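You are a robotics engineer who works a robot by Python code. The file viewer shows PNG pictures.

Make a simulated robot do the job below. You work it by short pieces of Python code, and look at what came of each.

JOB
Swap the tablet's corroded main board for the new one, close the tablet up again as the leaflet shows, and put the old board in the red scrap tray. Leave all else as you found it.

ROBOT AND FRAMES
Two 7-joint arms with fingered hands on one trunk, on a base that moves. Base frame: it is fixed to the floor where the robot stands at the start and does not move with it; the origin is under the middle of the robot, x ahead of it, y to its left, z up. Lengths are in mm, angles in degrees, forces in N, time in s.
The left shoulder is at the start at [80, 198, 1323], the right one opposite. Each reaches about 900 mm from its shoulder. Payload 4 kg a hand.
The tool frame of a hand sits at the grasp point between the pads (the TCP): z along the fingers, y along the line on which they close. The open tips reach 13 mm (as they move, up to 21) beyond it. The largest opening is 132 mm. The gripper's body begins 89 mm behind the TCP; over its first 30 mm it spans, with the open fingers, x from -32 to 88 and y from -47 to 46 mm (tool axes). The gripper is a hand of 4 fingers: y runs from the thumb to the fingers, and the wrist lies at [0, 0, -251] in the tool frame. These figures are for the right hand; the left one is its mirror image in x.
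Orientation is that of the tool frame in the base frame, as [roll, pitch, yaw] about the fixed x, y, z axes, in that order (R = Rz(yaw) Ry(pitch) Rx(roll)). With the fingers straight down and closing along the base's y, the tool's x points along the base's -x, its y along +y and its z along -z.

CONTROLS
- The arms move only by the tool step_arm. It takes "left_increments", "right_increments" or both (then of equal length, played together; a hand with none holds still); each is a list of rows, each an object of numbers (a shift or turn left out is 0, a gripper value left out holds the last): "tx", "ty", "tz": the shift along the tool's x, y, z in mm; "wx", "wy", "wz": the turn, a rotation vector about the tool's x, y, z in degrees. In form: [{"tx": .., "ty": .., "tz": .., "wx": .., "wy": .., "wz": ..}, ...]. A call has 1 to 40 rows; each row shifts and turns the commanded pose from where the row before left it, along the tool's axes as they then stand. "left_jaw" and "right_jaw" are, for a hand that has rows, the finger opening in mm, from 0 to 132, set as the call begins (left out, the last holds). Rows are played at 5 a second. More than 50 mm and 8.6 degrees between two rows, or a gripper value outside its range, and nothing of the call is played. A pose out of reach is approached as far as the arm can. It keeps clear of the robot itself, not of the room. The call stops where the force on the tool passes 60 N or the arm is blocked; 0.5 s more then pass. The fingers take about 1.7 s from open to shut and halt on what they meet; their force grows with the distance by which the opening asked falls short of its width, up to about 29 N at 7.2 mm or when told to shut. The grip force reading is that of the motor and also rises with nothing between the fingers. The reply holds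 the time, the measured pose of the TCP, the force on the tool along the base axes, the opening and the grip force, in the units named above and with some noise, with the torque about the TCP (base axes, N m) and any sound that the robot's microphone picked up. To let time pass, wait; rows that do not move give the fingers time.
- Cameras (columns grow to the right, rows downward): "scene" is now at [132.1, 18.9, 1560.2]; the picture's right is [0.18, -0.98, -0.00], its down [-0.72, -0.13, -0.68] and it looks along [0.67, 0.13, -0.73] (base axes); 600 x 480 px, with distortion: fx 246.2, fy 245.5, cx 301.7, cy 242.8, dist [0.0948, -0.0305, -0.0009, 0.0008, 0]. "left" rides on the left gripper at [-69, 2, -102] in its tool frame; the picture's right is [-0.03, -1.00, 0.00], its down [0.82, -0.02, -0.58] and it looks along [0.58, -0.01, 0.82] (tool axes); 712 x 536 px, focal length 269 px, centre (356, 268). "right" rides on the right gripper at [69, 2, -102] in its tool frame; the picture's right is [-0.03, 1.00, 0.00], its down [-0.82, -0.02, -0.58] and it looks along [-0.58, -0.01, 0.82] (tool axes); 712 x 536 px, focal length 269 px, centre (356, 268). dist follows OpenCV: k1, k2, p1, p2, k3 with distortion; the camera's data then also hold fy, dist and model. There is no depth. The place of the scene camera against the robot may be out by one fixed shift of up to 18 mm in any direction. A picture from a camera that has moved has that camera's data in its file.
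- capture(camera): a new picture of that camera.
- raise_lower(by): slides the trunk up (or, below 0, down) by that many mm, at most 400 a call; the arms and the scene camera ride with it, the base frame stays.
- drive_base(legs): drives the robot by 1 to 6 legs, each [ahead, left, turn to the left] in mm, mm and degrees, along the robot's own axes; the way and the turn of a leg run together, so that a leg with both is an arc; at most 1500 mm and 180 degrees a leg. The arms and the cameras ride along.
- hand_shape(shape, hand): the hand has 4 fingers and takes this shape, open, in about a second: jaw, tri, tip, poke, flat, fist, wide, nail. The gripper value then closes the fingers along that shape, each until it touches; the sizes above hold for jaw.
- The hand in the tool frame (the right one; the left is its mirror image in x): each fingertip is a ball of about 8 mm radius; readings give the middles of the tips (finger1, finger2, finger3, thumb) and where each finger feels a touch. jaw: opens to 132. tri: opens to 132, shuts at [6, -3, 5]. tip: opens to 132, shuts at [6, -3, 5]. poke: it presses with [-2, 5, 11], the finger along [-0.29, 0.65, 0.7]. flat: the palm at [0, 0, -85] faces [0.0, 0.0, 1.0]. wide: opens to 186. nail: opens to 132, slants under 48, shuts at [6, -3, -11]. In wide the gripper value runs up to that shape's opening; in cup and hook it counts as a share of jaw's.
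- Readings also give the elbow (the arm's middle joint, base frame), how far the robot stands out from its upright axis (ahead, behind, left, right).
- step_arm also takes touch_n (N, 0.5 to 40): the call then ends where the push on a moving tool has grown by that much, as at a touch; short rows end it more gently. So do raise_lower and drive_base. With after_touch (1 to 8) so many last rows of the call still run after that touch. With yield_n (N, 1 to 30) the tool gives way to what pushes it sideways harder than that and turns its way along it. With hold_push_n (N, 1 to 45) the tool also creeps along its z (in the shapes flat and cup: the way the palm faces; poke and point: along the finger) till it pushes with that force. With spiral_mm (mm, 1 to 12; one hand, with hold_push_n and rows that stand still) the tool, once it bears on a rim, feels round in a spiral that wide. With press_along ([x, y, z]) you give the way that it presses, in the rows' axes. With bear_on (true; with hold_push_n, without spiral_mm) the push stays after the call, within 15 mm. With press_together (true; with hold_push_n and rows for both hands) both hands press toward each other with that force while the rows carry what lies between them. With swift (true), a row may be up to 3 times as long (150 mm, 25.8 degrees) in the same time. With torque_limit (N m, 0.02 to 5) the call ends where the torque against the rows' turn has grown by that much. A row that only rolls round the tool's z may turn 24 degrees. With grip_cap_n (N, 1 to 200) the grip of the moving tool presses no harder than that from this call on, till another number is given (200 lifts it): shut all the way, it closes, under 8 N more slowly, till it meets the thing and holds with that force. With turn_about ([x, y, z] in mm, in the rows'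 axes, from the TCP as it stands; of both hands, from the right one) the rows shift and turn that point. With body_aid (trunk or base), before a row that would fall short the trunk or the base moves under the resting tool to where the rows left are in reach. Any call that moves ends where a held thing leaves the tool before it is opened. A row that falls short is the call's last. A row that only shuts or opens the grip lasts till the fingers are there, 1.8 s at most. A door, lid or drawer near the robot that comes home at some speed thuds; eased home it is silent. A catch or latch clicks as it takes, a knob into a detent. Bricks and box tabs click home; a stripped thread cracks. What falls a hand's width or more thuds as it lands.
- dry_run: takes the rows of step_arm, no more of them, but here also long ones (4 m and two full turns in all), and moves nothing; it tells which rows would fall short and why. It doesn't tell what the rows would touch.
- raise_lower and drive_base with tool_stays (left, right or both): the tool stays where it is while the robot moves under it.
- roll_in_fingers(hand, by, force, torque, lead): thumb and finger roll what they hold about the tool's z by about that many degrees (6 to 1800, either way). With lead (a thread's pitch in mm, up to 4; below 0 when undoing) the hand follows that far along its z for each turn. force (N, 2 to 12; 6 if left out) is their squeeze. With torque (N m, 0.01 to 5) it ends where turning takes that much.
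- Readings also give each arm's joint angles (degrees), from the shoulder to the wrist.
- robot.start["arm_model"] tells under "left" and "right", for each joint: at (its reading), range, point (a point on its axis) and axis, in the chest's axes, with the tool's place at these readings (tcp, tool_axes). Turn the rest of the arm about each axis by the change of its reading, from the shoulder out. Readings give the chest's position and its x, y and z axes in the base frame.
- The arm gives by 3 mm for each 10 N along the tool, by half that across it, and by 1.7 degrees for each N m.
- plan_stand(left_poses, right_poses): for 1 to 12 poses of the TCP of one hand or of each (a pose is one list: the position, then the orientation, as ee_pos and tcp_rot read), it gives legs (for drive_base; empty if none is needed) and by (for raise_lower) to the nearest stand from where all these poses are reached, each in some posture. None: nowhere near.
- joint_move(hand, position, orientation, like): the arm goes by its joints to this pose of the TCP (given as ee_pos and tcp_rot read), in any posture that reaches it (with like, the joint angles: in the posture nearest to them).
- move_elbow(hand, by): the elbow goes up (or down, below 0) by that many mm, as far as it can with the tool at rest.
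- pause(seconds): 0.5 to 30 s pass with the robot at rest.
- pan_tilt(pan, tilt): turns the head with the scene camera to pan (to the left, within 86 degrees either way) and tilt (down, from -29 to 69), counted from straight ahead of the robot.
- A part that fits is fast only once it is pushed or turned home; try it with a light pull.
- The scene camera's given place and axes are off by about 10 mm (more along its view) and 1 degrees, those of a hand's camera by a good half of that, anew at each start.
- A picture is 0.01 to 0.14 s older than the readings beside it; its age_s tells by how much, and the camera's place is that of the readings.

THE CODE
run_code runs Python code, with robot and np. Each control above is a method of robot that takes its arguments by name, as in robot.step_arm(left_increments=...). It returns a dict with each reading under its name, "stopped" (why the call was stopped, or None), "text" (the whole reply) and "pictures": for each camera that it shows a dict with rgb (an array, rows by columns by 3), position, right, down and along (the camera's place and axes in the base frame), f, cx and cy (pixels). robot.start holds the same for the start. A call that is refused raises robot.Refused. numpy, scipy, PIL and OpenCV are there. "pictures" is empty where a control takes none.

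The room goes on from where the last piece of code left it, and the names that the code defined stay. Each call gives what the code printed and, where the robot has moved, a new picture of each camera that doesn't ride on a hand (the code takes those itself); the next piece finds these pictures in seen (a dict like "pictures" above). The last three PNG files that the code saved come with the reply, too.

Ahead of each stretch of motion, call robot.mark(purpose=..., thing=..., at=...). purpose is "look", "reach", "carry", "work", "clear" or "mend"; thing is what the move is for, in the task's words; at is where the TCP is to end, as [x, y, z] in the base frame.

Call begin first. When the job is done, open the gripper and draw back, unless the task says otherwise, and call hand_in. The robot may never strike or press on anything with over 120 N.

Request:
begin()

```text
The code runs in /workdir/runs/start0.
time_s: 0.0
left_ee_pos: [362.6, 140.4, 972.9]
left_tcp_rot: [-180.0, 0.0, 180.0]
left_ft_force: [0.7, 1.1, -0.1]
left_ft_torque: [0.02, 0.03, 0.01]
left_grip_width: 132.0
left_grip_force: 0.0
left_shape: jaw
left_fingertips: [[-18.3, 74.1, 5.2], [18.2, 74.0, 5.2], [18.2, -74.4, 4.9], [-17.9, -74.2, 4.3]]
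left_joint angles: [-11.6, -53.2, 92.7, 78.1, 107.7, 161.9, -150.7]
left_elbow: [77.5, 198.3, 1114.5]
right_ee_pos: [357.1, -151.0, 948.8]
right_tcp_rot: [179.9, -0.1, 179.9]
right_ft_force: [-0.2, -0.5, -0.9]
right_ft_torque: [0.02, 0.01, -0.01]
right_grip_width: 132.0
right_grip_force: 0.1
right_shape: jaw
right_fingertips: [[18.0, 74.3, 4.6], [-17.4, 73.7, 5.9], [-18.1, -74.9, 5.6], [18.0, -74.2, 5.8]]
right_joint angles: [-9.4, -49.6, 82.4, 84.8, 107.7, 161.8, 27.1]
right_elbow: [76.2, -198.6, 1091.4]
trunk travel left (down, up): [-732.0, 108.0]
robot x, y, heading: [0.5, 0.2, 0.1]
stands out: [457.0, 275.0, 288.0, 279.0]
chest position: [1.3, -0.6, 1322.5]
chest axes: [[1.0, 0.0, -0.0008], [0.0, 1.0, 0.0], [0.0008, 0.0, 1.0]]
head pan, tilt: [10.6, 46.7]
at 0 s; pictures: scene
```

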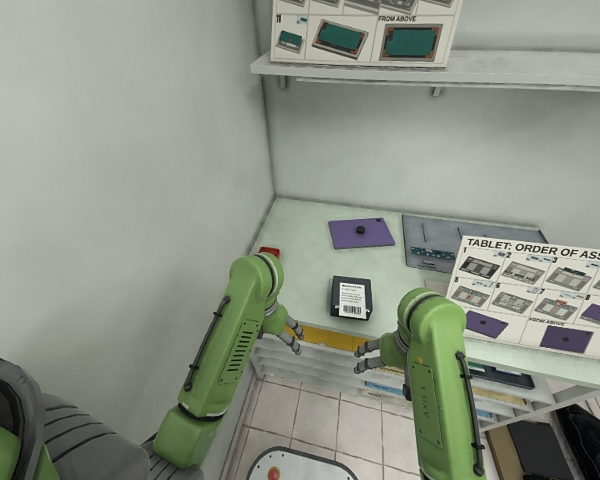

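```python
import json, cv2
from PIL import Image
print({k:(v if k not in('pictures',) else None) for k,v in robot.start.items() if k not in ('text',)})
def save(p,name,scale=1,box=None):
    im=p['rgb']
    if box: im=im[box[1]:box[3],box[0]:box[2]]
    im=Image.fromarray(im)
    if scale!=1: im=im.resize((int(im.width*scale),int(im.height*scale)),Image.LANCZOS)
    im.save(name)
P={}
for c in ['scene','left','right']:
    r=robot.capture(camera=c); P[c]=r['pictures'][c]
    print(c,{k:v for k,v in P[c].items() if k!='rgb'})
save(P['scene'],'s.png',2.5); save(P['left'],'l.png',1.5); save(P['right'],'r.png',1.5)
```

```text
{'stopped': None, 'time_s': 0.0, 'left_ee_pos': [362.6, 140.4, 972.9], 'left_tcp_rot': [-180.0, 0.0, 180.0], 'left_ft_force': [0.7, 1.1, -0.1], 'left_ft_torque': [0.02, 0.03, 0.01], 'left_grip_width': 132.0, 'left_grip_force': 0.0, 'left_shape': 'jaw', 'left_fingertips': [[-18.3, 74.1, 5.2], [18.2, 74.0, 5.2], [18.2, -74.4, 4.9], [-17.9, -74.2, 4.3]], 'left_joint angles': [-11.6, -53.2, 92.7, 78.1, 107.7, 161.9, -150.7], 'left_elbow': [77.5, 198.3, 1114.5], 'right_ee_pos': [357.1, -151.0, 948.8], 'right_tcp_rot': [179.9, -0.1, 179.9], 'right_ft_force': [-0.2, -0.5, -0.9], 'right_ft_torque': [0.02, 0.01, -0.01], 'right_grip_width': 132.0, 'right_grip_force': 0.1, 'right_shape': 'jaw', 'right_fingertips': [[18.0, 74.3, 4.6], [-17.4, 73.7, 5.9], [-18.1, -74.9, 5.6], [18.0, -74.2, 5.8]], 'right_joint angles': [-9.4, -49.6, 82.4, 84.8, 107.7, 161.8, 27.1], 'right_elbow': [76.2, -198.6, 1091.4], 'trunk travel left (down, up)': [-732.0, 108.0], 'robot x, y, heading': [0.5, 0.2, 0.1], 'stands out': [457.0, 275.0, 288.0, 279.0], 'chest position': [1.3, -0.6, 1322.5], 'chest axes': [[1.0, 0.0, -0.0008], [0.0, 1.0, 0.0], [0.0008, 0.0, 1.0]], 'head pan, tilt': [10.6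, 46.7], 'pictures': None, 'arm_model': {'left': {'at': [-11.56, -53.2, 92.68, 78.07, 107.7, 161.86, -150.73], 'range': [[-107.0, 107.0], [-66.0, 124.0], [-26.0, 95.0], [2.0, 147.0], [-164.0, 164.0], [-164.0, 164.0], [-172.0, 172.0]], 'point': [[78.8, 197.6, 100.3], [78.9, 197.6, 0.2], [-52.8, 224.5, -100.5], [79.2, 197.5, -207.1], [180.3, 176.8, -193.8], [360.4, 140.0, -97.7], [360.5, 140.0, -167.7]], 'axis': [[-0.0008, 0.0, 1.0], [-0.2003, -0.9797, -0.0002], [-0.2003, -0.9797, -0.0002], [-0.2003, -0.9797, -0.0002], [-0.8683, 0.1776, -0.4632], [-0.7559, 0.4233, 0.4994], [-0.001, 0.0, 1.0]], 'slides': [False, False, False, False, False, False, False], 'tcp': [360.7, 140.0, -349.1], 'tool_axes': [[-1.0, -0.0001, -0.001], [-0.0001, 1.0, 0.0], [0.001, 0.0, -1.0]]}, 'right': {'at': [-9.35, -49.64, 82.37, 84.84, 107.73, 161.85, 27.09], 'range': [[-107.0, 107.0], [-66.0, 124.0], [-26.0, 95.0], [2.0, 147.0], [-164.0, 164.0], [-164.0, 164.0], [-172.0, 172.0]], 'point': [[78.8, -197.5, 100.3], [78.9, -197.5, 0.2], [-47.3, -218.3, -108.7], [72.3, -198.6, -230.4], [174.2, -181.8, -217.0], [355.6, -152.0, -120.8], [355.7, -151.9, -190.8]], 'axis': [[0.0008, 0.0, -1.0], [0.1625, -0.9867, 0.0002], [0.1625, -0.9867, 0.0002], [0.1625, -0.9867, 0.0002], [0.8742, 0.1441, 0.4636], [0.7717, 0.3943, -0.4989], [0.0014, 0.0003, -1.0]], 'slides': [False, False, False, False, False, False, False], 'tcp': [355.9, -151.9, -372.2], 'tool_axes': [[-1.0, 0.0002, -0.0014], [0.0002, 1.0, 0.0003], [0.0014, 0.0003, -1.0]]}}}
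scene {'position': array([ 132.1,   18.9, 1560.2]), 'right': array([ 1.846e-01, -9.828e-01, -2.000e-04]), 'down': array([-0.7163, -0.1344, -0.6848]), 'along': array([ 0.673 ,  0.1265, -0.7288]), 'f': 246.2, 'cx': 301.7, 'cy': 242.8, 'fy': 245.5, 'dist': array([ 0.0948, -0.0305, -0.0009,  0.0008,  0.    ]), 'model': 'radial', 'age_s': 0.024}
left {'position': array([ 432.5,  141.1, 1074.9]), 'right': array([ 2.590e-02, -9.997e-01,  4.000e-04]), 'down': array([-0.8156, -0.021 ,  0.5782]), 'along': array([-0.5779, -0.0153, -0.8159]), 'f': 269.4, 'cx': 356.0, 'cy': 268.0, 'age_s': 0.038}
right {'position': array([ 288.1, -150.7, 1052.1]), 'right': array([ 2.570e-02,  9.997e-01, -9.000e-04]), 'down': array([ 0.8166, -0.0205,  0.5769]), 'along': array([ 0.5767, -0.0155, -0.8168]), 'f': 269.4, 'cx': 356.0, 'cy': 268.0, 'age_s': 0.022}
at 0 s; pictures: s.png, l.png, r.png
```

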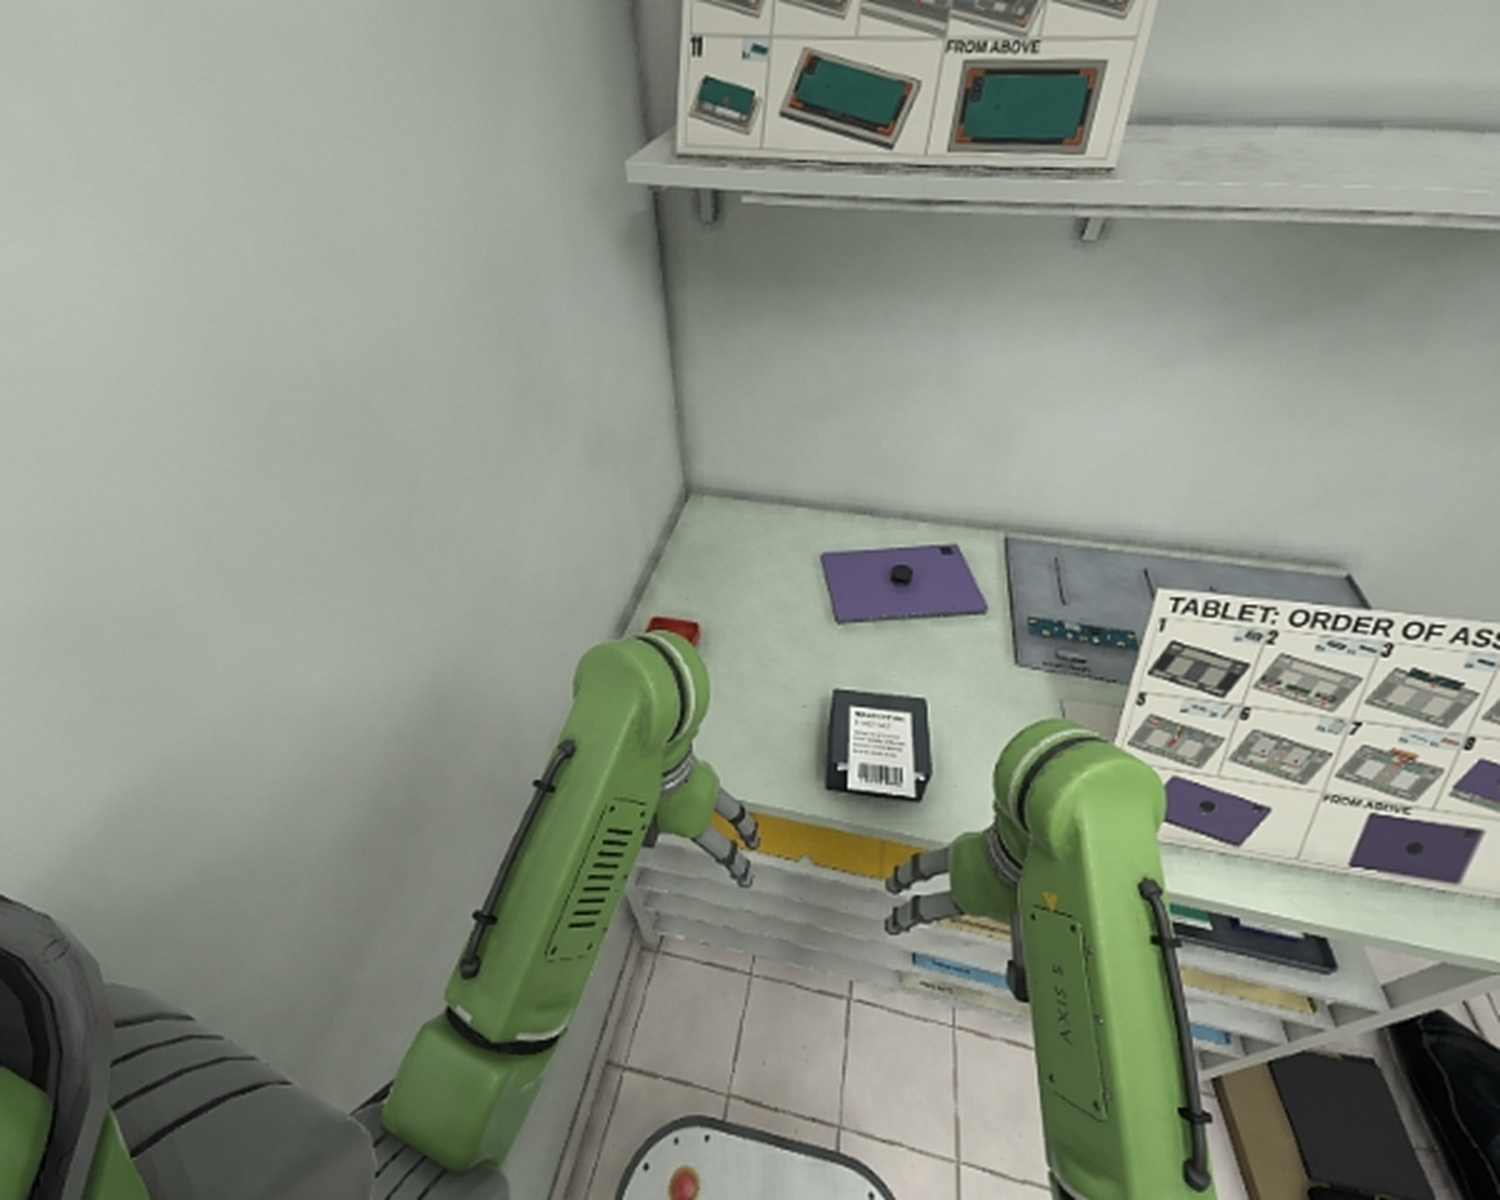

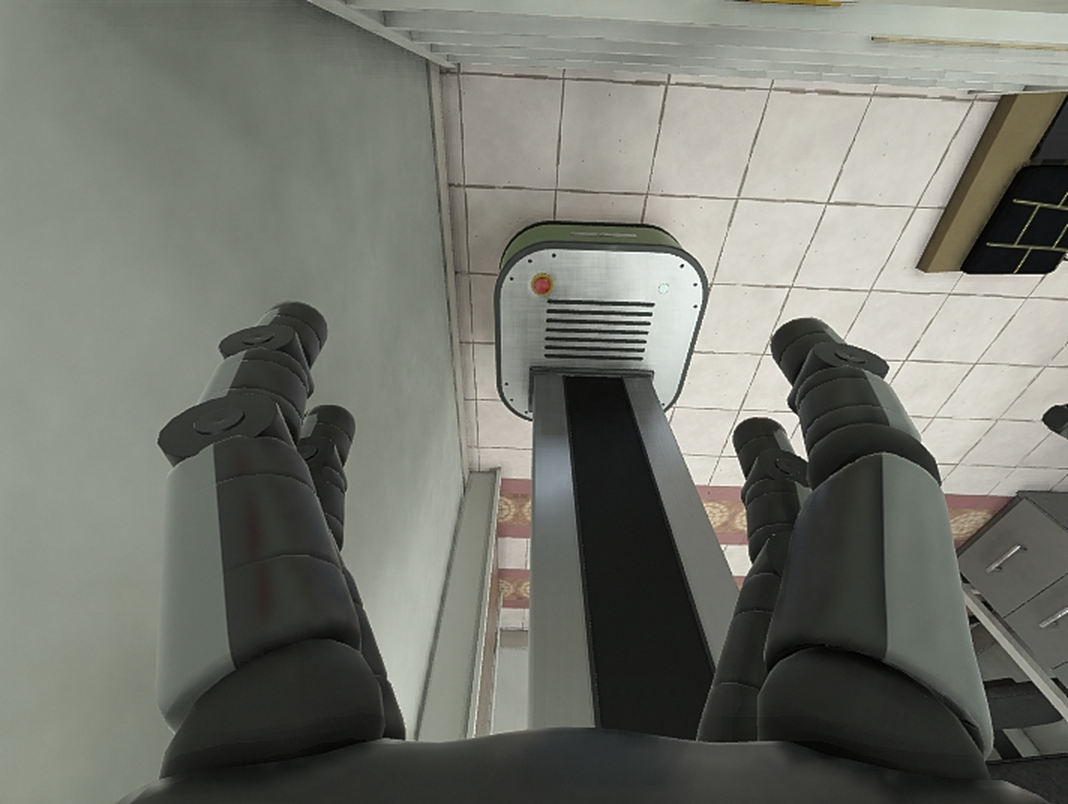

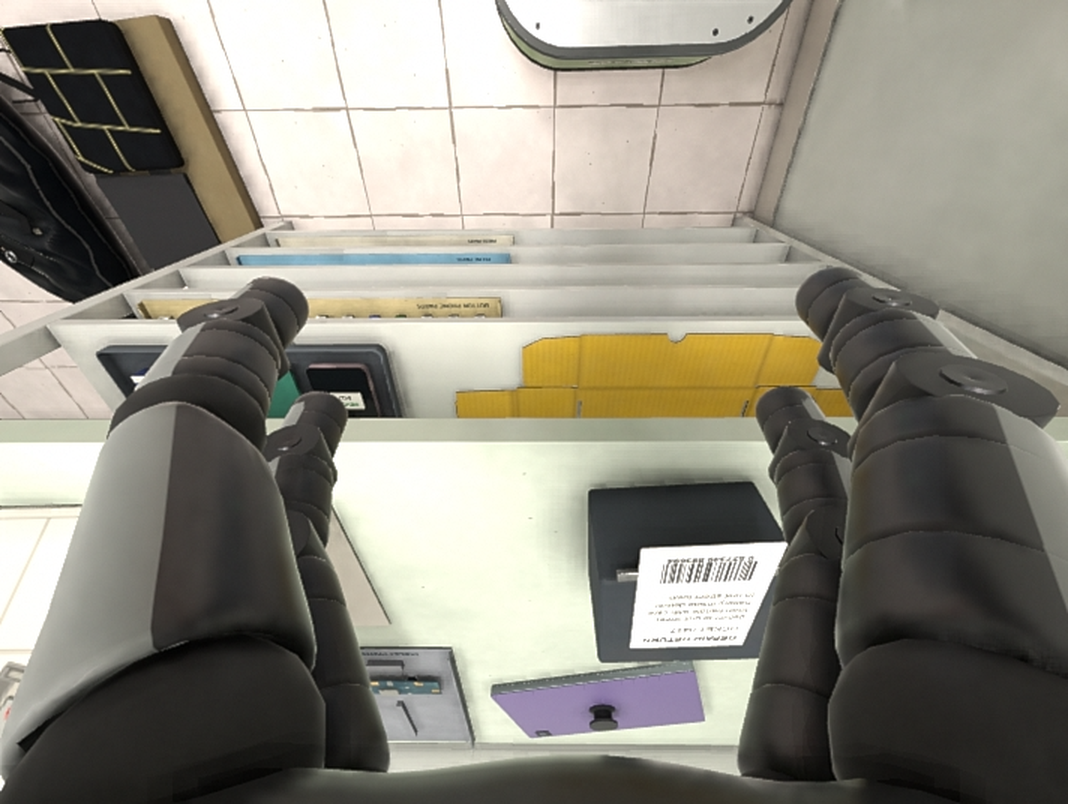

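```python
robot.mark(purpose="look",thing="leaflet",at=[357,-151,949])
r=robot.pan_tilt(pan=-35,tilt=45)
print(r['text'])
p=robot.capture(camera='scene')['pictures']['scene']; P['s2']=p
save(p,'s.png',2.5)
```

```text
time_s: 1.5
left_ee_pos: [362.4, 140.4, 973.0]
left_tcp_rot: [-180.0, -0.1, 180.0]
left_ft_force: [-0.3, -0.5, 1.2]
left_ft_torque: [-0.02, -0.01, 0.02]
left_grip_width: 132.0
left_grip_force: 0.1
left_shape: jaw
left_fingertips: [[-18.3, 74.1, 5.2], [18.2, 74.0, 5.2], [18.2, -74.4, 4.9], [-17.9, -74.2, 4.3]]
left_joint angles: [-11.5, -53.3, 92.8, 78.0, 107.7, 161.9, -150.8]
left_elbow: [77.5, 198.3, 1114.5]
right_ee_pos: [356.8, -150.9, 948.9]
right_tcp_rot: [179.9, -0.2, 179.9]
right_ft_force: [-1.1, 0.1, 0.6]
right_ft_torque: [-0.01, 0.05, -0.03]
right_grip_width: 132.0
right_grip_force: 0.1
right_shape: jaw
right_fingertips: [[18.0, 74.3, 4.6], [-17.4, 73.7, 5.9], [-18.1, -74.9, 5.6], [18.0, -74.2, 5.8]]
right_joint angles: [-9.4, -49.7, 82.5, 84.8, 107.7, 161.9, 27.0]
right_elbow: [71.0, -197.6, 1092.8]
trunk travel left (down, up): [-732.0, 108.0]
robot x, y, heading: [0.5, 0.2, 0.1]
stands out: [457.0, 275.0, 288.0, 279.0]
chest position: [1.3, -0.6, 1322.5]
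chest axes: [[1.0, 0.0, -0.0009], [0.0, 1.0, 0.0], [0.0009, 0.0, 1.0]]
head pan, tilt: [-35.0, 45.0]
at 2 s; pictures: scene, s.png
```

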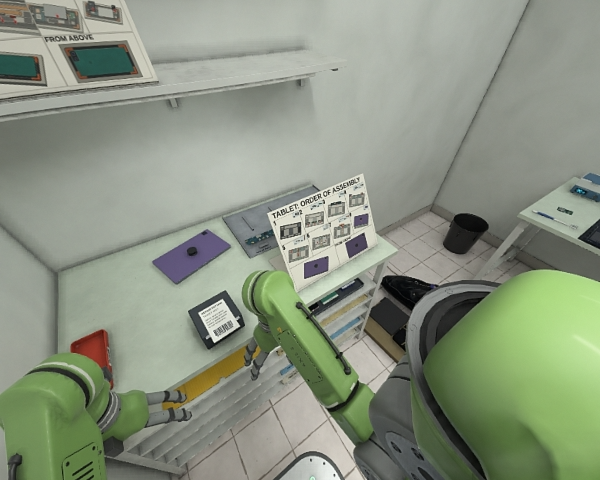

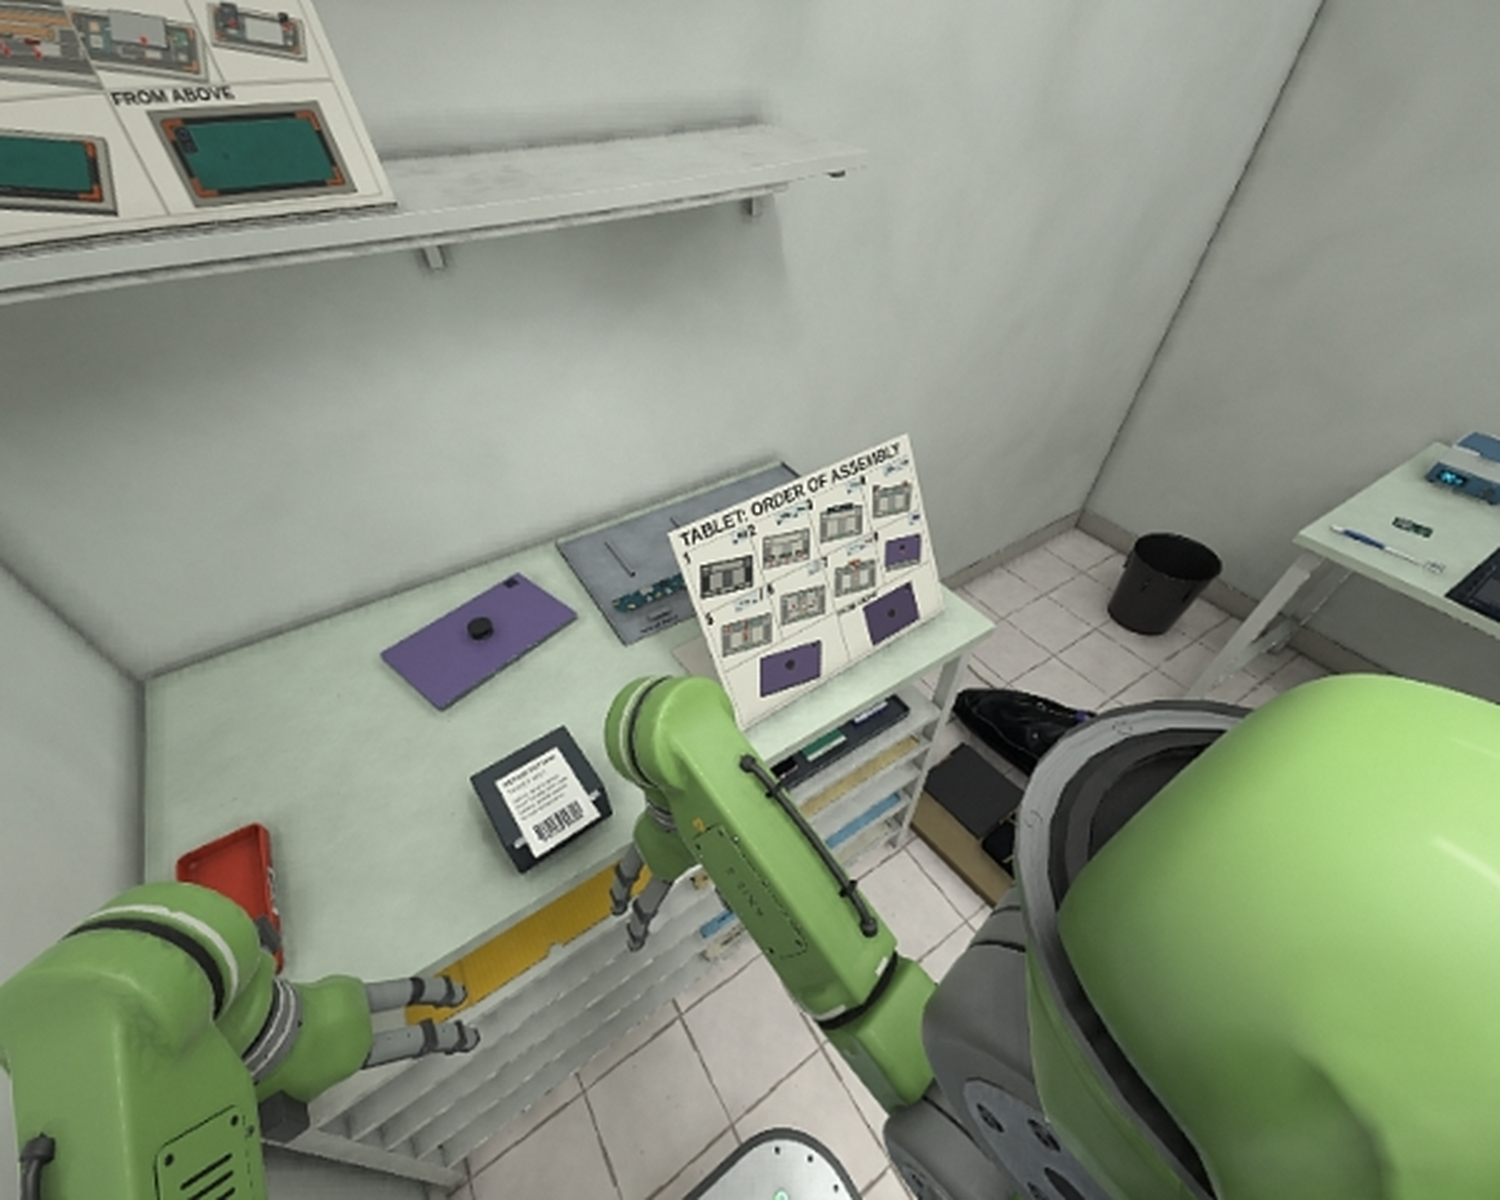

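```python
from scipy.spatial.transform import Rotation as Rot
np.set_printoptions(precision=1,suppress=True)
def ray(p,u,v):
    fx=p['f']; fy=p.get('fy',fx)
    if 'dist' in p:
        K=np.array([[fx,0,p['cx']],[0,fy,p['cy']],[0,0,1.]])
        x,y=cv2.undistortPoints(np.array([[[u,v]]],float),K,np.array(p['dist'],float))[0,0]
    else: x,y=(u-p['cx'])/fx,(v-p['cy'])/fy
    d=np.array(p['along'])+x*np.array(p['right'])+y*np.array(p['down'])
    return np.array(p['position'],float),d/np.linalg.norm(d)
def onz(p,u,v,z):
    o,d=ray(p,u,v); return o+d*(z-o[2])/d[2]
def proj(p,X):
    X=np.atleast_2d(np.array(X,float))-np.array(p['position'])
    c=np.stack([X@np.array(p['right']),X@np.array(p['down']),X@np.array(p['along'])],-1)
    x=c[:,0]/c[:,2]; y=c[:,1]/c[:,2]
    if 'dist' in p:
        k1,k2,p1,p2,k3=p['dist']; r2=x*x+y*y; k=1+k1*r2+k2*r2*r2+k3*r2**3
        x,y=x*k+2*p1*x*y+p2*(r2+2*x*x), y*k+p1*(r2+2*y*y)+2*p2*x*y
    return np.stack([p['cx']+p['f']*x,p['cy']+p.get('fy',p['f'])*y],-1)
def tri(obs):
    A=np.zeros((3,3));b=np.zeros(3);R=[]
    for p,u,v in obs:
        o,d=ray(p,u,v); M=np.eye(3)-np.outer(d,d); A+=M;b+=M@o;R.append((o,M))
    X=np.linalg.solve(A,b); return X,[round(float(np.linalg.norm(M@(X-o))),1) for o,M in R]
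s=P['scene'];s2=P['s2'];rr=P['right']
print('knob',tri([(s,901/2.5,574/2.5),(rr,603/1.5,722/1.5),(s2,480/2.5,627/2.5)]))
print('tab FL',tri([(s,837/2.5,622/2.5),(rr,694/1.5,670/1.5),(s2,441/2.5,708/2.5)]))
print('tab FR',tri([(s,987/2.5,610/2.5),(rr,492/1.5,694/1.5),(s2,577/2.5,615/2.5)]))
print('tray FL',tri([(s,1015/2.5,664/2.5),(rr,452/1.5,647/1.5),(s2,626/2.5,645/2.5)]))
print('printer',tri([(s,834/2.5,689/2.5),(rr,772/1.5,660/1.5),(s2,470/2.5,776/2.5)]))
print('printer',tri([(s,929/2.5,698/2.5),(rr,598/1.5,660/1.5),(s2,565/2.5,726/2.5)]))
print('stand',tri([(s,1062/2.5,701/2.5),(rr,388/1.5,624/1.5),(s2,673/2.5,652/2.5)]))
save(s2,'a.png',6,(255,165,390,300)); save(s,'b.png',6,(440,230,600,360)); save(s,'c.png',6,(310,200,480,330))
```

```text
knob (array([876.3, -84.5, 878.8]), [5.7, 0.9, 6.1])
tab FL (array([767.6,   4.6, 866.7]), [6.6, 0.9, 7.0])
tab FR (array([ 834.1, -215.1,  863.9]), [4.9, 1.5, 6.2])
tray FL (array([ 745. , -251.4,  851.2]), [5.8, 2.0, 7.5])
printer (array([595. ,   0. , 929.5]), [4.8, 3.4, 7.9])
printer (array([ 606.5, -114.6,  922.4]), [3.7, 1.4, 5.0])
stand (array([ 689.1, -304.2,  853.9]), [5.4, 1.0, 5.5])
at 2 s; pictures: a.png, b.png, c.png
```

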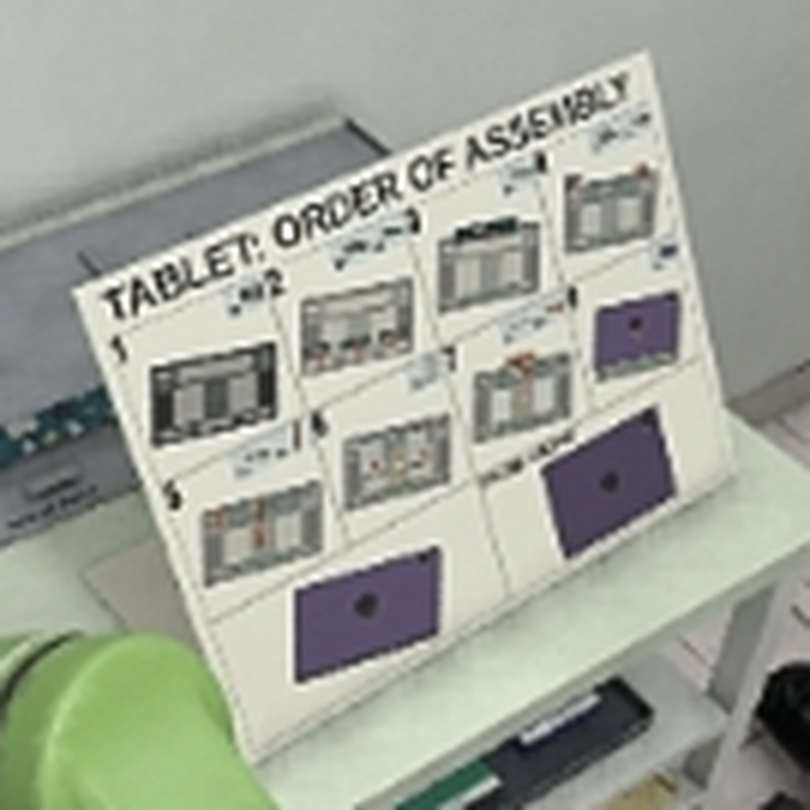

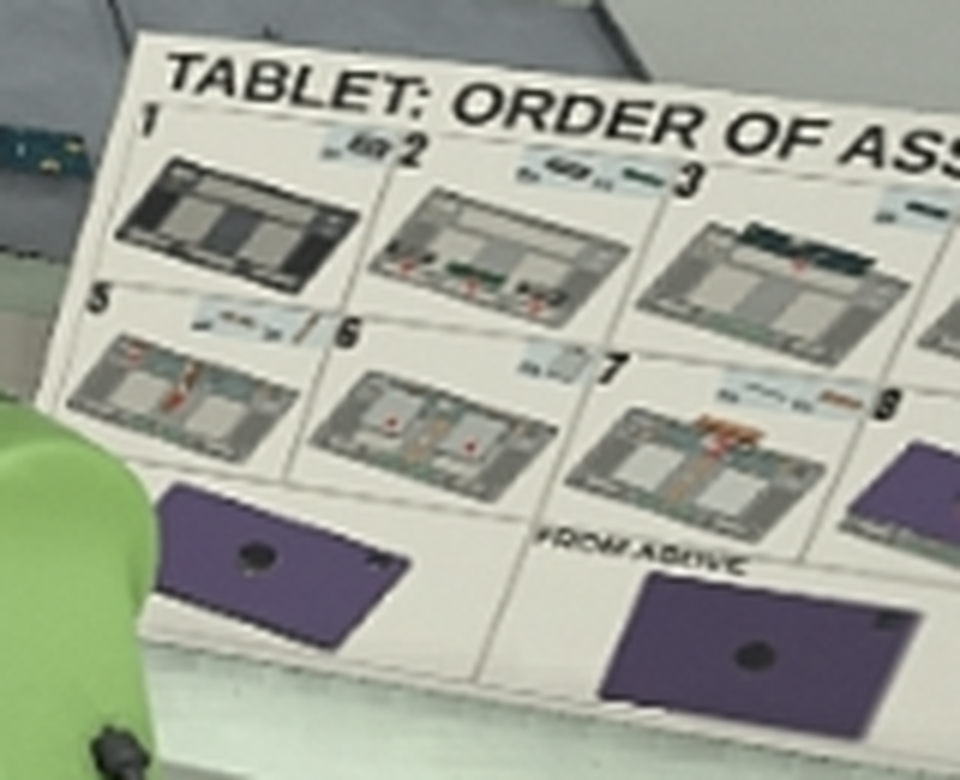

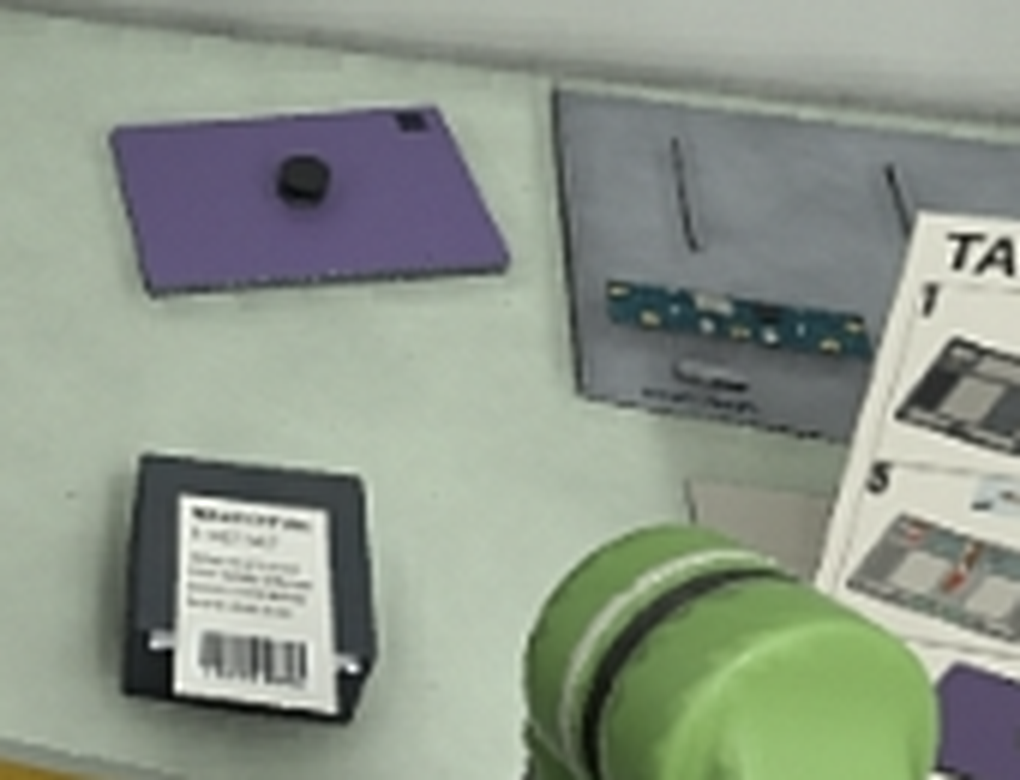

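```python
Z=850
for n,p,u,v in [('backL',s,692,493),('frontedge',s,760,808),('frontedge',s,990,850),('frontedge',s,1490,935),('tray BL',s,1005,535),('tray BR',s,1347,570),('board L',s,1028,632),('board',s,1137,648),('leaf BL',s2,741,730),('leaf BR',s2,944,610),('tableFR',s2,994,626),('red',s2,178,862),('red',s2,265,824),('red',s2,283,968),('backL',s2,146,683),('tab BL',s,822,553),('tab BR',s,957,544)]:
    print(n,onz(p,u/2.5,v/2.5,Z))
for z in [1000,1025,1050,1075,1100]:
    print(z,onz(s2,668/2.5,531/2.5,z),onz(s2,906/2.5,434/2.5,z))
print('shelf')
for u,v in [(627,178),(1400,215)]:
    o,d=ray(s,u/2.5,v/2.5); print([o+d*(x-o[0])/d[0] for x in (700,750,800,850)])
print(onz(rr,500/1.5,440/1.5,850),onz(rr,100/1.5,442/1.5,850))
print(onz(P['left'],590/1.5,225/1.5,200),onz(P['left'],590/1.5,242/1.5,300))
print(robot.plan_stand(right_poses=[[880,-90,870,180,0,180],[800,-350,860,180,0,180],[950,-150,860,180,0,180]]))
print(robot.plan_stand(left_poses=[[880,-90,870,180,0,0],[620,280,880,180,0,0]]))
```

```text
backL [1060.1  314.2  850. ]
frontedge [462.3  74.  850. ]
frontedge [ 464.5 -190.2  850. ]
frontedge [ 477.7 -666.3  850. ]
tray BL [1038.5 -256.2  850. ]
tray BR [1038.2 -761.7  850. ]
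board L [ 812.7 -270.5  850. ]
board [ 809.4 -416.7  850. ]
leaf BL [ 515.8 -317.4  850. ]
leaf BR [ 518.5 -715.1  850. ]
tableFR [ 449.8 -751.5  850. ]
red [737.3 286.2 850. ]
red [732.7 206.  850. ]
red [551.2 209.1 850. ]
backL [1059.3  307.8  850. ]
tab BL [935.2  51.2 850. ]
tab BR [ 999.9 -174.9  850. ]
1000 [ 779.2 -369.  1000. ] [ 777.9 -849.6 1000. ]
1025 [ 749.9 -355.3 1025. ] [ 748.6 -814.5 1025. ]
1050 [ 720.5 -341.6 1050. ] [ 719.3 -779.5 1050. ]
1075 [ 691.1 -327.9 1075. ] [ 689.9 -744.5 1075. ]
1100 [ 661.7 -314.2 1100. ] [ 660.6 -709.4 1100. ]
shelf
[array([ 700. ,  228.6, 1423.6]), array([ 750. ,  247. , 1411.5]), array([ 800. ,  265.5, 1399.5]), array([ 850. ,  283.9, 1387.5])]
[array([ 700. , -315.5, 1416.8]), array([ 750. , -344.9, 1404.2]), array([ 800. , -374.3, 1391.6]), array([ 850. , -403.8, 1379. ])]
[ 460.7 -177.6  850. ] [ 455.9 -441.4  850. ]
[254.9  22.7 200. ] [246.1  33.2 300. ]
{'stopped': None, 'text': 'legs: [[150.0, -75.0, 0.0], [0.0, 0.0, 60.0]]\nby: -200.0', 'legs': [[150.0, -75.0, 0.0], [0.0, 0.0, 60.0]], 'by': -200.0, 'pictures': {}}
{'stopped': None, 'text': 'legs: [[150.0, 0.0, 0.0], [0.0, 0.0, -60.0]]\nby: -100.0', 'legs': [[150.0, 0.0, 0.0], [0.0, 0.0, -60.0]], 'by': -100.0, 'pictures': {}}
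at 2 s; pictures: scene
```

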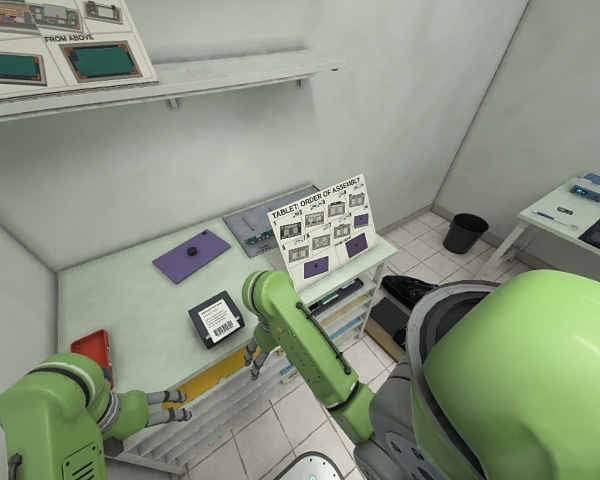

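```python
L=P['left']
X,e=tri([(s,684/2.5,1183/2.5),(L,541/1.5,285/1.5)]);print('estop',X,e)
X,e=tri([(s2,781/2.5,1196/2.5),(L,664/1.5,288/1.5)]);print('led',X,e)
zb=X[2]
for u,v in [(590,242),(545,243),(520,255),(503,275),(496,310),(496,380),(505,405),(528,420),(650,247),(680,257),(700,275),(709,295),(690,380),(672,407)]:
    print((u,v),onz(L,u/1.5,v/1.5,zb))
print('wall floor',[onz(L,u/1.5,v/1.5,0) for u,v in [(447,75),(466,470)]])
print('shelf foot',[onz(rr,u/1.5,v/1.5,0) for u,v in [(740,217),(275,217)]])
print('boxes',[onz(L,u/1.5,v/1.5,0) for u,v in [(917,268),(1003,97)]])
AM=robot.start['arm_model']
def fk(hand,q,full=False):
    m=AM[hand]; R=np.eye(3); t=np.zeros(3); pts=[]
    for i in range(7):
        p=np.array(m['point'][i]); a=np.array(m['axis'][i]); a=a/np.linalg.norm(a)
        pts.append(R@p+t)
        Ri=Rot.from_rotvec(a*np.radians(q[i]-m['at'][i])).as_matrix()
        t=R@(p-Ri@p)+t; R=R@Ri
    tcp=R@np.array(m['tcp'])+t; T=R@np.array(m['tool_axes']).T
    return (tcp,T,np.array(pts)) if full else (tcp,T)
for q in [[0,0,0,2,0,0,0],[0,90,0,2,0,0,0],[0,60,0,30,90,110,0]]:
    print(q,fk('left',q,True))
```

```text
estop [148.3 124.2 261.2] [5.3, 5.3]
led [ 146.5 -130.9  258.8] [4.9, 4.9]
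(590, 242) [236.1  27.4 258.8]
(545, 243) [232.  114.3 258.8]
(520, 255) [208.2 162.6 258.8]
(503, 275) [167.8 196.7 258.8]
(496, 310) [ 92.6 213.  258.8]
(496, 380) [-83.7 218.  258.8]
(505, 405) [-156.6  197.7  258.8]
(528, 420) [-202.3  139.7  258.8]
(650, 247) [229.9 -90.3 258.8]
(680, 257) [ 212.4 -153.2  258.8]
(700, 275) [ 178.1 -202.   258.8]
(709, 295) [ 137.1 -231.8  258.8]
(690, 380) [ -71.8 -244.3  258.8]
(672, 407) [-152.  -219.2  258.8]
wall floor [array([496.6, 322.7,   0. ]), array([-643.6,  364.5,    0. ])]
shelf foot [array([498.2, 339.2,   0. ]), array([ 469.6, -780.6,    0. ])]
boxes [array([ 130.6, -878.9,    0. ]), array([ 490.7, -854.7,    0. ])]
[0, 0, 0, 2, 0, 0, 0] (array([  99.1,  197.5, -893.1]), array([[-0.,  1.,  0.],
       [ 1.,  0.,  0.],
       [ 0.,  0., -1.]]), array([[  78.8,  197.6,  100.3],
       [  78.9,  197.6,    0.2],
       [  79. ,  197.6, -167.8],
       [ 115.2,  197.5, -335.7],
       [  82.7,  197.5, -434.5],
       [  90.2,  197.5, -641.8],
       [  92.6,  197.5, -711.8]]))
[0, 90, 0, 2, 0, 0, 0] (array([972.2, 197.5,  20.4]), array([[-0., -0.,  1.],
       [ 1.,  0.,  0.],
       [-0.,  1.,  0.]]), array([[ 78.8, 197.6, 100.3],
       [ 78.9, 197.6,   0.2],
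       [246.9, 197.6,   0.3],
       [414.8, 197.6,  36.5],
       [513.6, 197.5,   4. ],
       [720.9, 197.5,  11.5],
       [790.9, 197.6,  13.9]]))
[0, 60, 0, 30, 90, 110, 0] (array([ 691.6,  402.2, -318.2]), array([[ 0.6, -0.8, -0. ],
       [-0.5, -0.3,  0.8],
       [-0.7, -0.5, -0.6]]), array([[  78.8,  197.6,  100.3],
       [  78.9,  197.6,    0.2],
       [ 224.4,  197.6,  -83.7],
       [ 388. ,  197.6, -136.3],
       [ 485.6,  197.5, -172.2],
       [ 693. ,  197.6, -172. ],
       [ 692.7,  254.5, -212.7]]))
at 2 s; pictures: none, as the robot has not moved
```

```python
from scipy.spatial.transform import Slerp
from scipy.interpolate import PchipInterpolator
LAST={'r':r}
def Rm(rpy): return Rot.from_euler('xyz',rpy,degrees=True).as_matrix()
def rpy(R): return Rot.from_matrix(R).as_euler('xyz',degrees=True)
def Rz(a): return Rot.from_euler('z',a,degrees=True).as_matrix()
def Ry(a): return Rot.from_euler('y',a,degrees=True).as_matrix()
def Rx(a): return Rot.from_euler('x',a,degrees=True).as_matrix()
def down(yaw): return Rm([180,0,yaw])
def cur(h):
    r=LAST['r']; return np.array(r[h+'_ee_pos'],float),Rm(r[h+'_tcp_rot'])
def rows_from(p0,R0,poses):
    rows=[]
    for p,R in poses:
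        t=R0.T@(p-p0); w=Rot.from_matrix(R0.T@R).as_rotvec(degrees=True)
        rows.append(dict(tx=float(t[0]),ty=float(t[1]),tz=float(t[2]),wx=float(w[0]),wy=float(w[1]),wz=float(w[2])))
        p0,R0=p,R
    return rows
def path(p0,R0,wps,v=40,w=7.0,ease=True):
    Ps=[p0];Rs=[R0]
    for x in wps:
        Ps.append(np.array(x[0],float)); Rs.append(Rs[-1] if x[1] is None else x[1])
    Ps=np.array(Ps); T=[0]
    for i in range(1,len(Ps)):
        a=np.degrees(Rot.from_matrix(Rs[i-1].T@Rs[i]).magnitude())
        T.append(T[-1]+max(np.linalg.norm(Ps[i]-Ps[i-1])/v,a/w,1e-3))
    T=np.array(T); sl=Slerp(T,Rot.from_matrix(np.array(Rs)))
    f=PchipInterpolator(T,Ps) if len(T)>2 else (lambda t:Ps[0]+(Ps[1]-Ps[0])*t/T[1])
    tt=np.linspace(0,T[-1],600); pp=np.array([f(t) for t in tt]); RR=sl(tt)
    c=np.r_[0,np.cumsum(np.maximum(np.linalg.norm(np.diff(pp,axis=0),axis=1)/v,np.degrees((RR[:-1].inv()*RR[1:]).magnitude())/w)+1e-9)]
    n=max(1,int(np.ceil(c[-1]+(1.7 if ease and c[-1]>1 else 0))))
    wt=np.ones(n)
    if ease and n>=3:
        for i,k in enumerate([0.4,0.75]):
            wt[i]=min(wt[i],k); wt[-1-i]=min(wt[-1-i],k)
    cs=np.cumsum(wt)/wt.sum()*c[-1]; ts=np.clip(np.interp(cs,c,tt),0,T[-1])
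    return [(np.array(f(t)),sl(t).as_matrix()) for t in ts]
def brief(r,hs=('left','right')):
    for h in hs:
        print(h,'pos',r[h+'_ee_pos'],'rot',r[h+'_tcp_rot'],'F',r[h+'_ft_force'],'T',r[h+'_ft_torque'],'w',r[h+'_grip_width'],'gf',r[h+'_grip_force'],'q',r[h+'_joint angles'],'elbow',r[h+'_elbow'])
    std=('time_s','left_','right_','trunk travel','robot x','stands out','chest ','head pan')
    ex=[l for l in r['text'].split('\n') if not l.startswith(std)]
    print('t',r['time_s'],'stopped',r['stopped'],ex)
def step(h,rows,jaw=None,quiet=False,**kw):
    a={h+'_increments':rows}
    if jaw is not None: a[h+'_jaw']=jaw
    r=robot.step_arm(**a,**kw); LAST['r']=r
    if not quiet: brief(r,(h,))
    return r
def go(h,wps,jaw=None,v=40,w=7.0,dry=False,ease=True,tail=0,**kw):
    p0,R0=cur(h); rows=rows_from(p0,R0,path(p0,R0,wps,v,w,ease))+[{}]*tail
    if dry:
        print(len(rows),robot.dry_run(**{h+'_increments':rows})['text']); return
    return step(h,rows,jaw,**kw)
def cap(c,name=None):
    p=robot.capture(camera=c)['pictures'][c]
    if name: P[name]=p
    return p
def show(p,name,scale=2,box=None,rot=False):
    im=p['rgb']
    if box: im=im[box[1]:box[3],box[0]:box[2]]
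    im=Image.fromarray(im); im=im.resize((int(im.width*scale),int(im.height*scale)),Image.LANCZOS)
    if rot: im=im.rotate(180)
    im.save(name)
Rl=Ry(-37)@down(180)
print(Rl.round(2))
wp=[([420,-300,1020],Ry(-20)@down(180)),([560,-417,1050],Rl)]
go('right',wp,dry=True)
robot.mark(purpose="look",thing="leaflet",at=[560,-417,1050])
go('right',wp)
p=cap('right','leaf1'); show(p,'a.png',2,rot=True)
```

```text
[[-0.8  0.   0.6]
 [ 0.   1.   0. ]
 [-0.6  0.  -0.8]]
11 right hand would fall short: row 4, 5, 6, 7, 8, 9, 10, 11 (row 4: the arm would meet the robot's body; short by 38.0 mm and 4.0 degrees; another posture of the arm reaches the last pose; with body_aid the robot looks for a place from which the rows are in reach)
right fingertips at the last pose, as now bent (base frame): [[549.0, -344.0, 1038.0], [577.0, -344.0, 1060.0], [577.0, -492.0, 1060.0], [549.0, -492.0, 1038.0]]
right pos [376.7, -226.0, 990.0] rot [179.9, 8.8, -179.9] F [0.4, -1.1, 0.0] T [0.0, 0.03, 0.02] w 132.0 gf 0.1 q [6.4, -51.3, 83.0, 93.1, 113.6, 156.8, 16.5] elbow [66.8, -193.5, 1094.2]
t 2.7 stopped None ["right hand out of reach, approached as far as the arm can: row 4 (row 4: the arm would meet the robot's body; short by 41.0 mm and 4.0 degrees)", "right joints allow a turn about the tool's z of: [160.0, 0.0]"]
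at 3 s; pictures: scene, a.png
```

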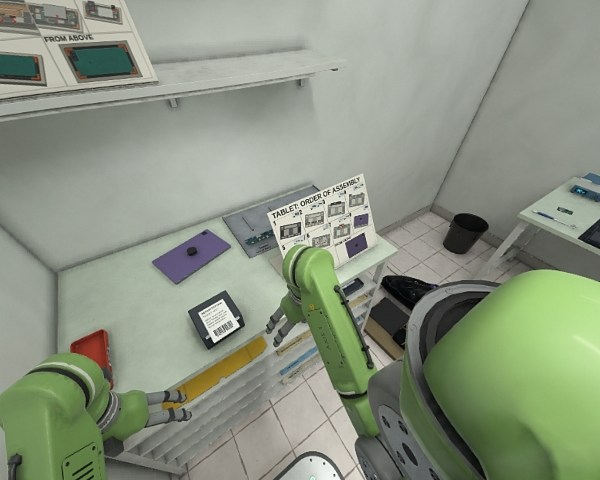

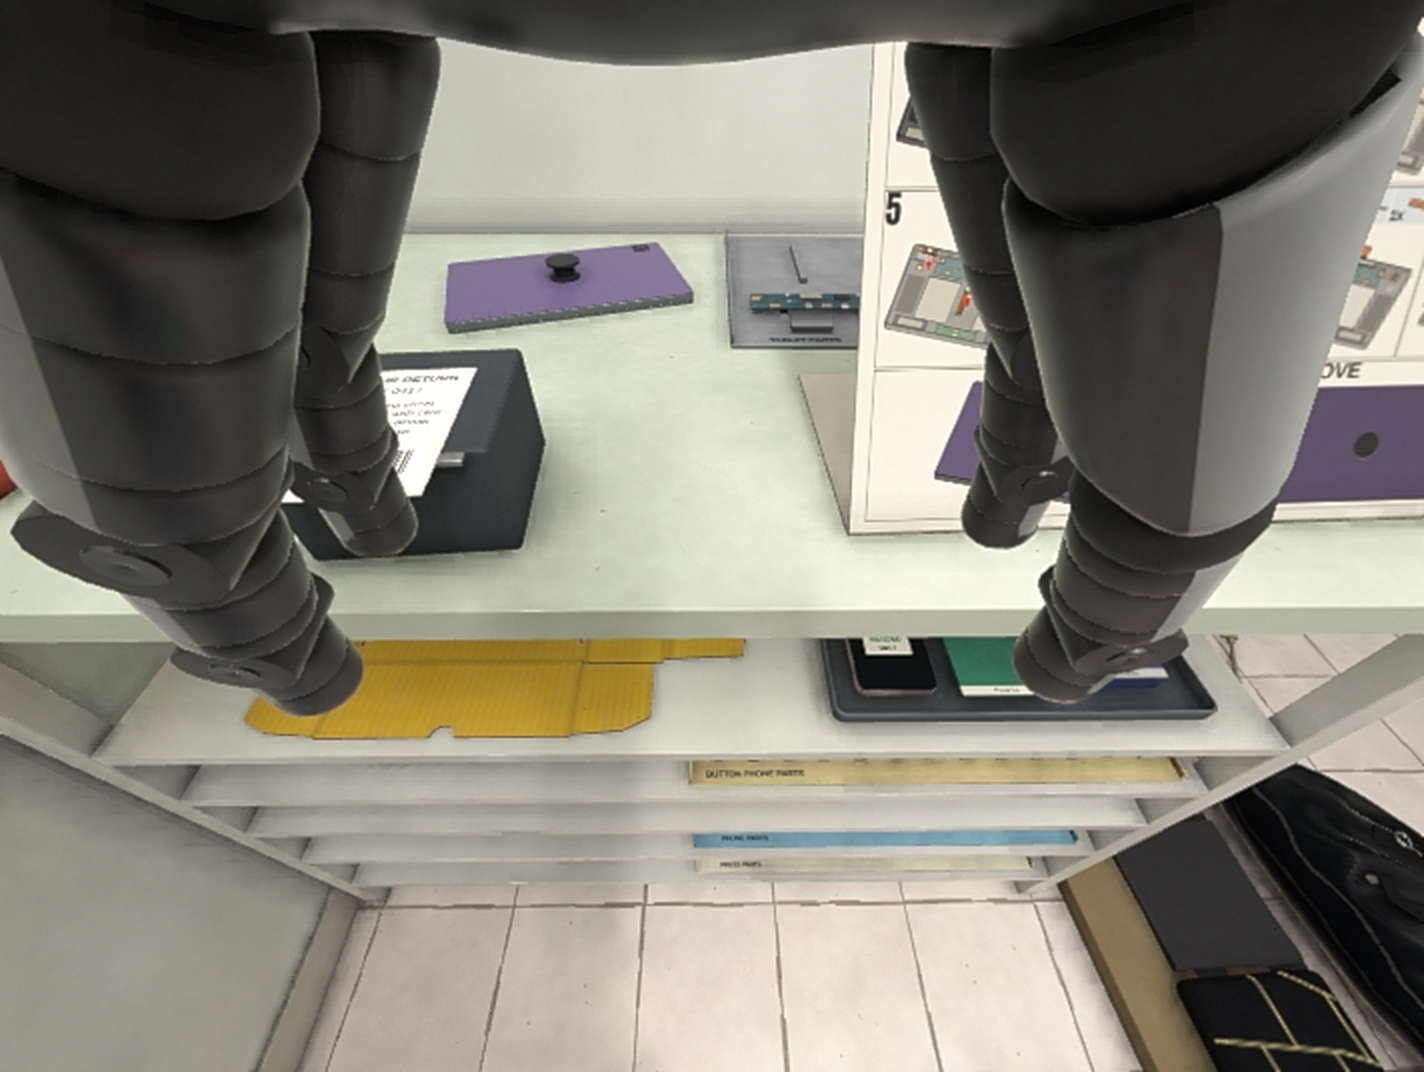

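```python
def dry(h,wps,v=40,w=7.0,start=None):
    p0,R0=cur(h); rows=rows_from(p0,R0,path(p0,R0,wps,v,w))
    t=robot.dry_run(**{h+'_increments':rows})['text']; return len(rows),t.split('\n')[0]
for wp in [[([560,-417,1050],Rl)],
           [([470,-300,1000],Ry(-12)@down(180)),([560,-417,1050],Rl)],
           [([480,-330,1000],Ry(-15)@down(180)),([560,-417,1050],Rl),([560,-610,1050],Rl)]]:
    print(dry('right',wp))
```

```text
(9, "right hand would fall short: row 1, 2, 3, 4, 5, 6, 7, 8, 9 (row 1: the arm would meet the robot's body; short by 14.0 mm and 2.0 degrees; another posture of the arm reaches the last pose; with body_aid the robot looks for a place from which the rows are in reach)")
(9, "right hand would fall short: row 1, 2, 3, 4, 5, 6, 7, 8, 9 (row 1: the arm would meet the robot's body; short by 15.0 mm and 0.0 degrees; another posture of the arm reaches the last pose; with body_aid the robot looks for a place from which the rows are in reach)")
(14, "right hand would fall short: row 1, 2, 3, 4, 5, 6, 7, 8, 9, 10, 11, 12, 13, 14 (row 1: the arm would meet the robot's body; short by 15.0 mm and 1.0 degrees; another posture of the arm reaches the last pose; with body_aid the robot looks for a place from which the rows are in reach)")
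at 3 s; pictures: scene
```

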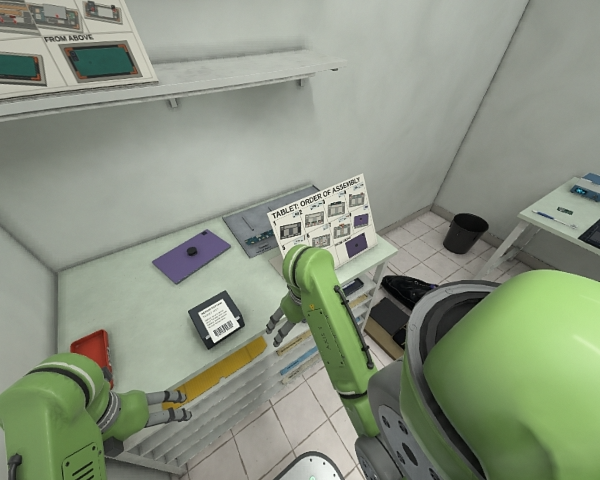

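```python
for wp in [[([480,-226,995],Ry(-12)@down(180)),([530,-320,1030],Ry(-25)@down(180)),([560,-417,1050],Rl),([560,-610,1050],Rl)],
           [([520,-215,995],Ry(-12)@down(180)),([545,-320,1030],Ry(-22)@down(180)),([560,-417,1050],Rl),([560,-610,1050],Rl)],
           [([520,-215,995],Ry(-9)@down(180)),([545,-320,1030],Ry(-15)@down(180)),([555,-417,1030],Ry(-28)@down(180)),([555,-610,1030],Ry(-28)@down(180))]]:
    print(dry('right',wp))
```

```text
(15, 'right hand would fall short: row 15 (row 15: joint 5 at its end (1 is at the shoulder); short by 14.0 mm and 0.0 degrees; another posture of the arm reaches the last pose; with body_aid the robot looks for a place from which the rows are in reach)')
(16, 'right hand would fall short: row 16 (row 16: joint 5 at its end (1 is at the shoulder); short by 14.0 mm and 0.0 degrees; another posture of the arm reaches the last pose; with body_aid the robot looks for a place from which the rows are in reach)')
(16, 'every row is in reach')
at 3 s; pictures: scene
```

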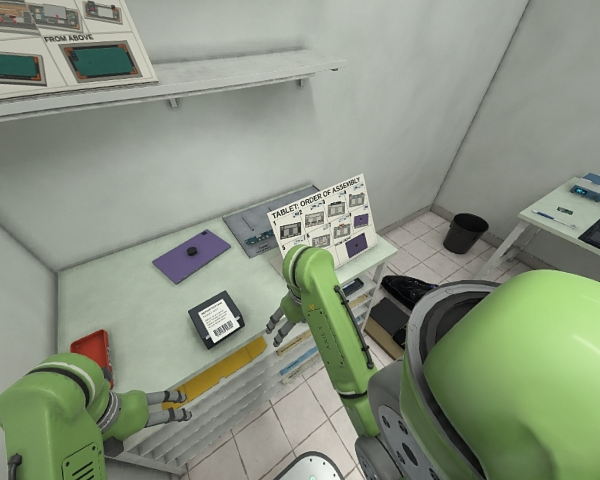

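```python
def un(u,v,sc=2): return 711.5-(u/sc-0.25)-0.5,535.5-(v/sc-0.25)-0.5
p=P['leaf1']
X,e=tri([(p,*un(851,534)),(s2,741/2.5,730/2.5)]);print(X,e, onz(p,*un(851,534),850))
o,d=ray(p,*un(875,45)); print(o+d*(-317-o[1])/d[1])
_go=go
def go(h,wps,jaw=None,v=40,w=7.0,ease=True,tail=0,check=True,**kw):
    p0,R0=cur(h); rows=rows_from(p0,R0,path(p0,R0,wps,v,w,ease))+[{}]*tail
    if check:
        t=robot.dry_run(**{h+'_increments':rows})['text']
        if 'every row is in reach' not in t:
            raise RuntimeError('NOT MOVED: '+t)
    return step(h,rows,jaw,**kw)
if abs(X[0]-517)<20:
    robot.mark(purpose="look",thing="leaflet",at=[555,-417,1045])
    go('right',[([480,-226,995],Ry(-12)@down(180)),([525,-320,1030],Ry(-25)@down(180)),([555,-417,1045],Ry(-35)@down(180))])
    p=cap('right','leaf2'); show(p,'a.png',2,rot=True)
```

```text
[ 515.2 -314.2  850.5] [2.8, 2.8] [ 514.9 -311.4  850. ]
[ 663.9 -317.  1056.1]
right pos [554.2, -414.3, 1045.6] rot [-179.8, 35.4, -179.9] F [0.9, -0.1, 0.4] T [-0.01, -0.01, -0.03] w 132.0 gf 0.1 q [33.4, -6.4, 58.0, 78.7, 156.1, 122.8, 22.2] elbow [193.5, -272.2, 1082.1]
t 5.9 stopped None ["right joints allow a turn about the tool's z of: [150.0, -200.0]"]
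at 6 s; pictures: scene, a.png
```

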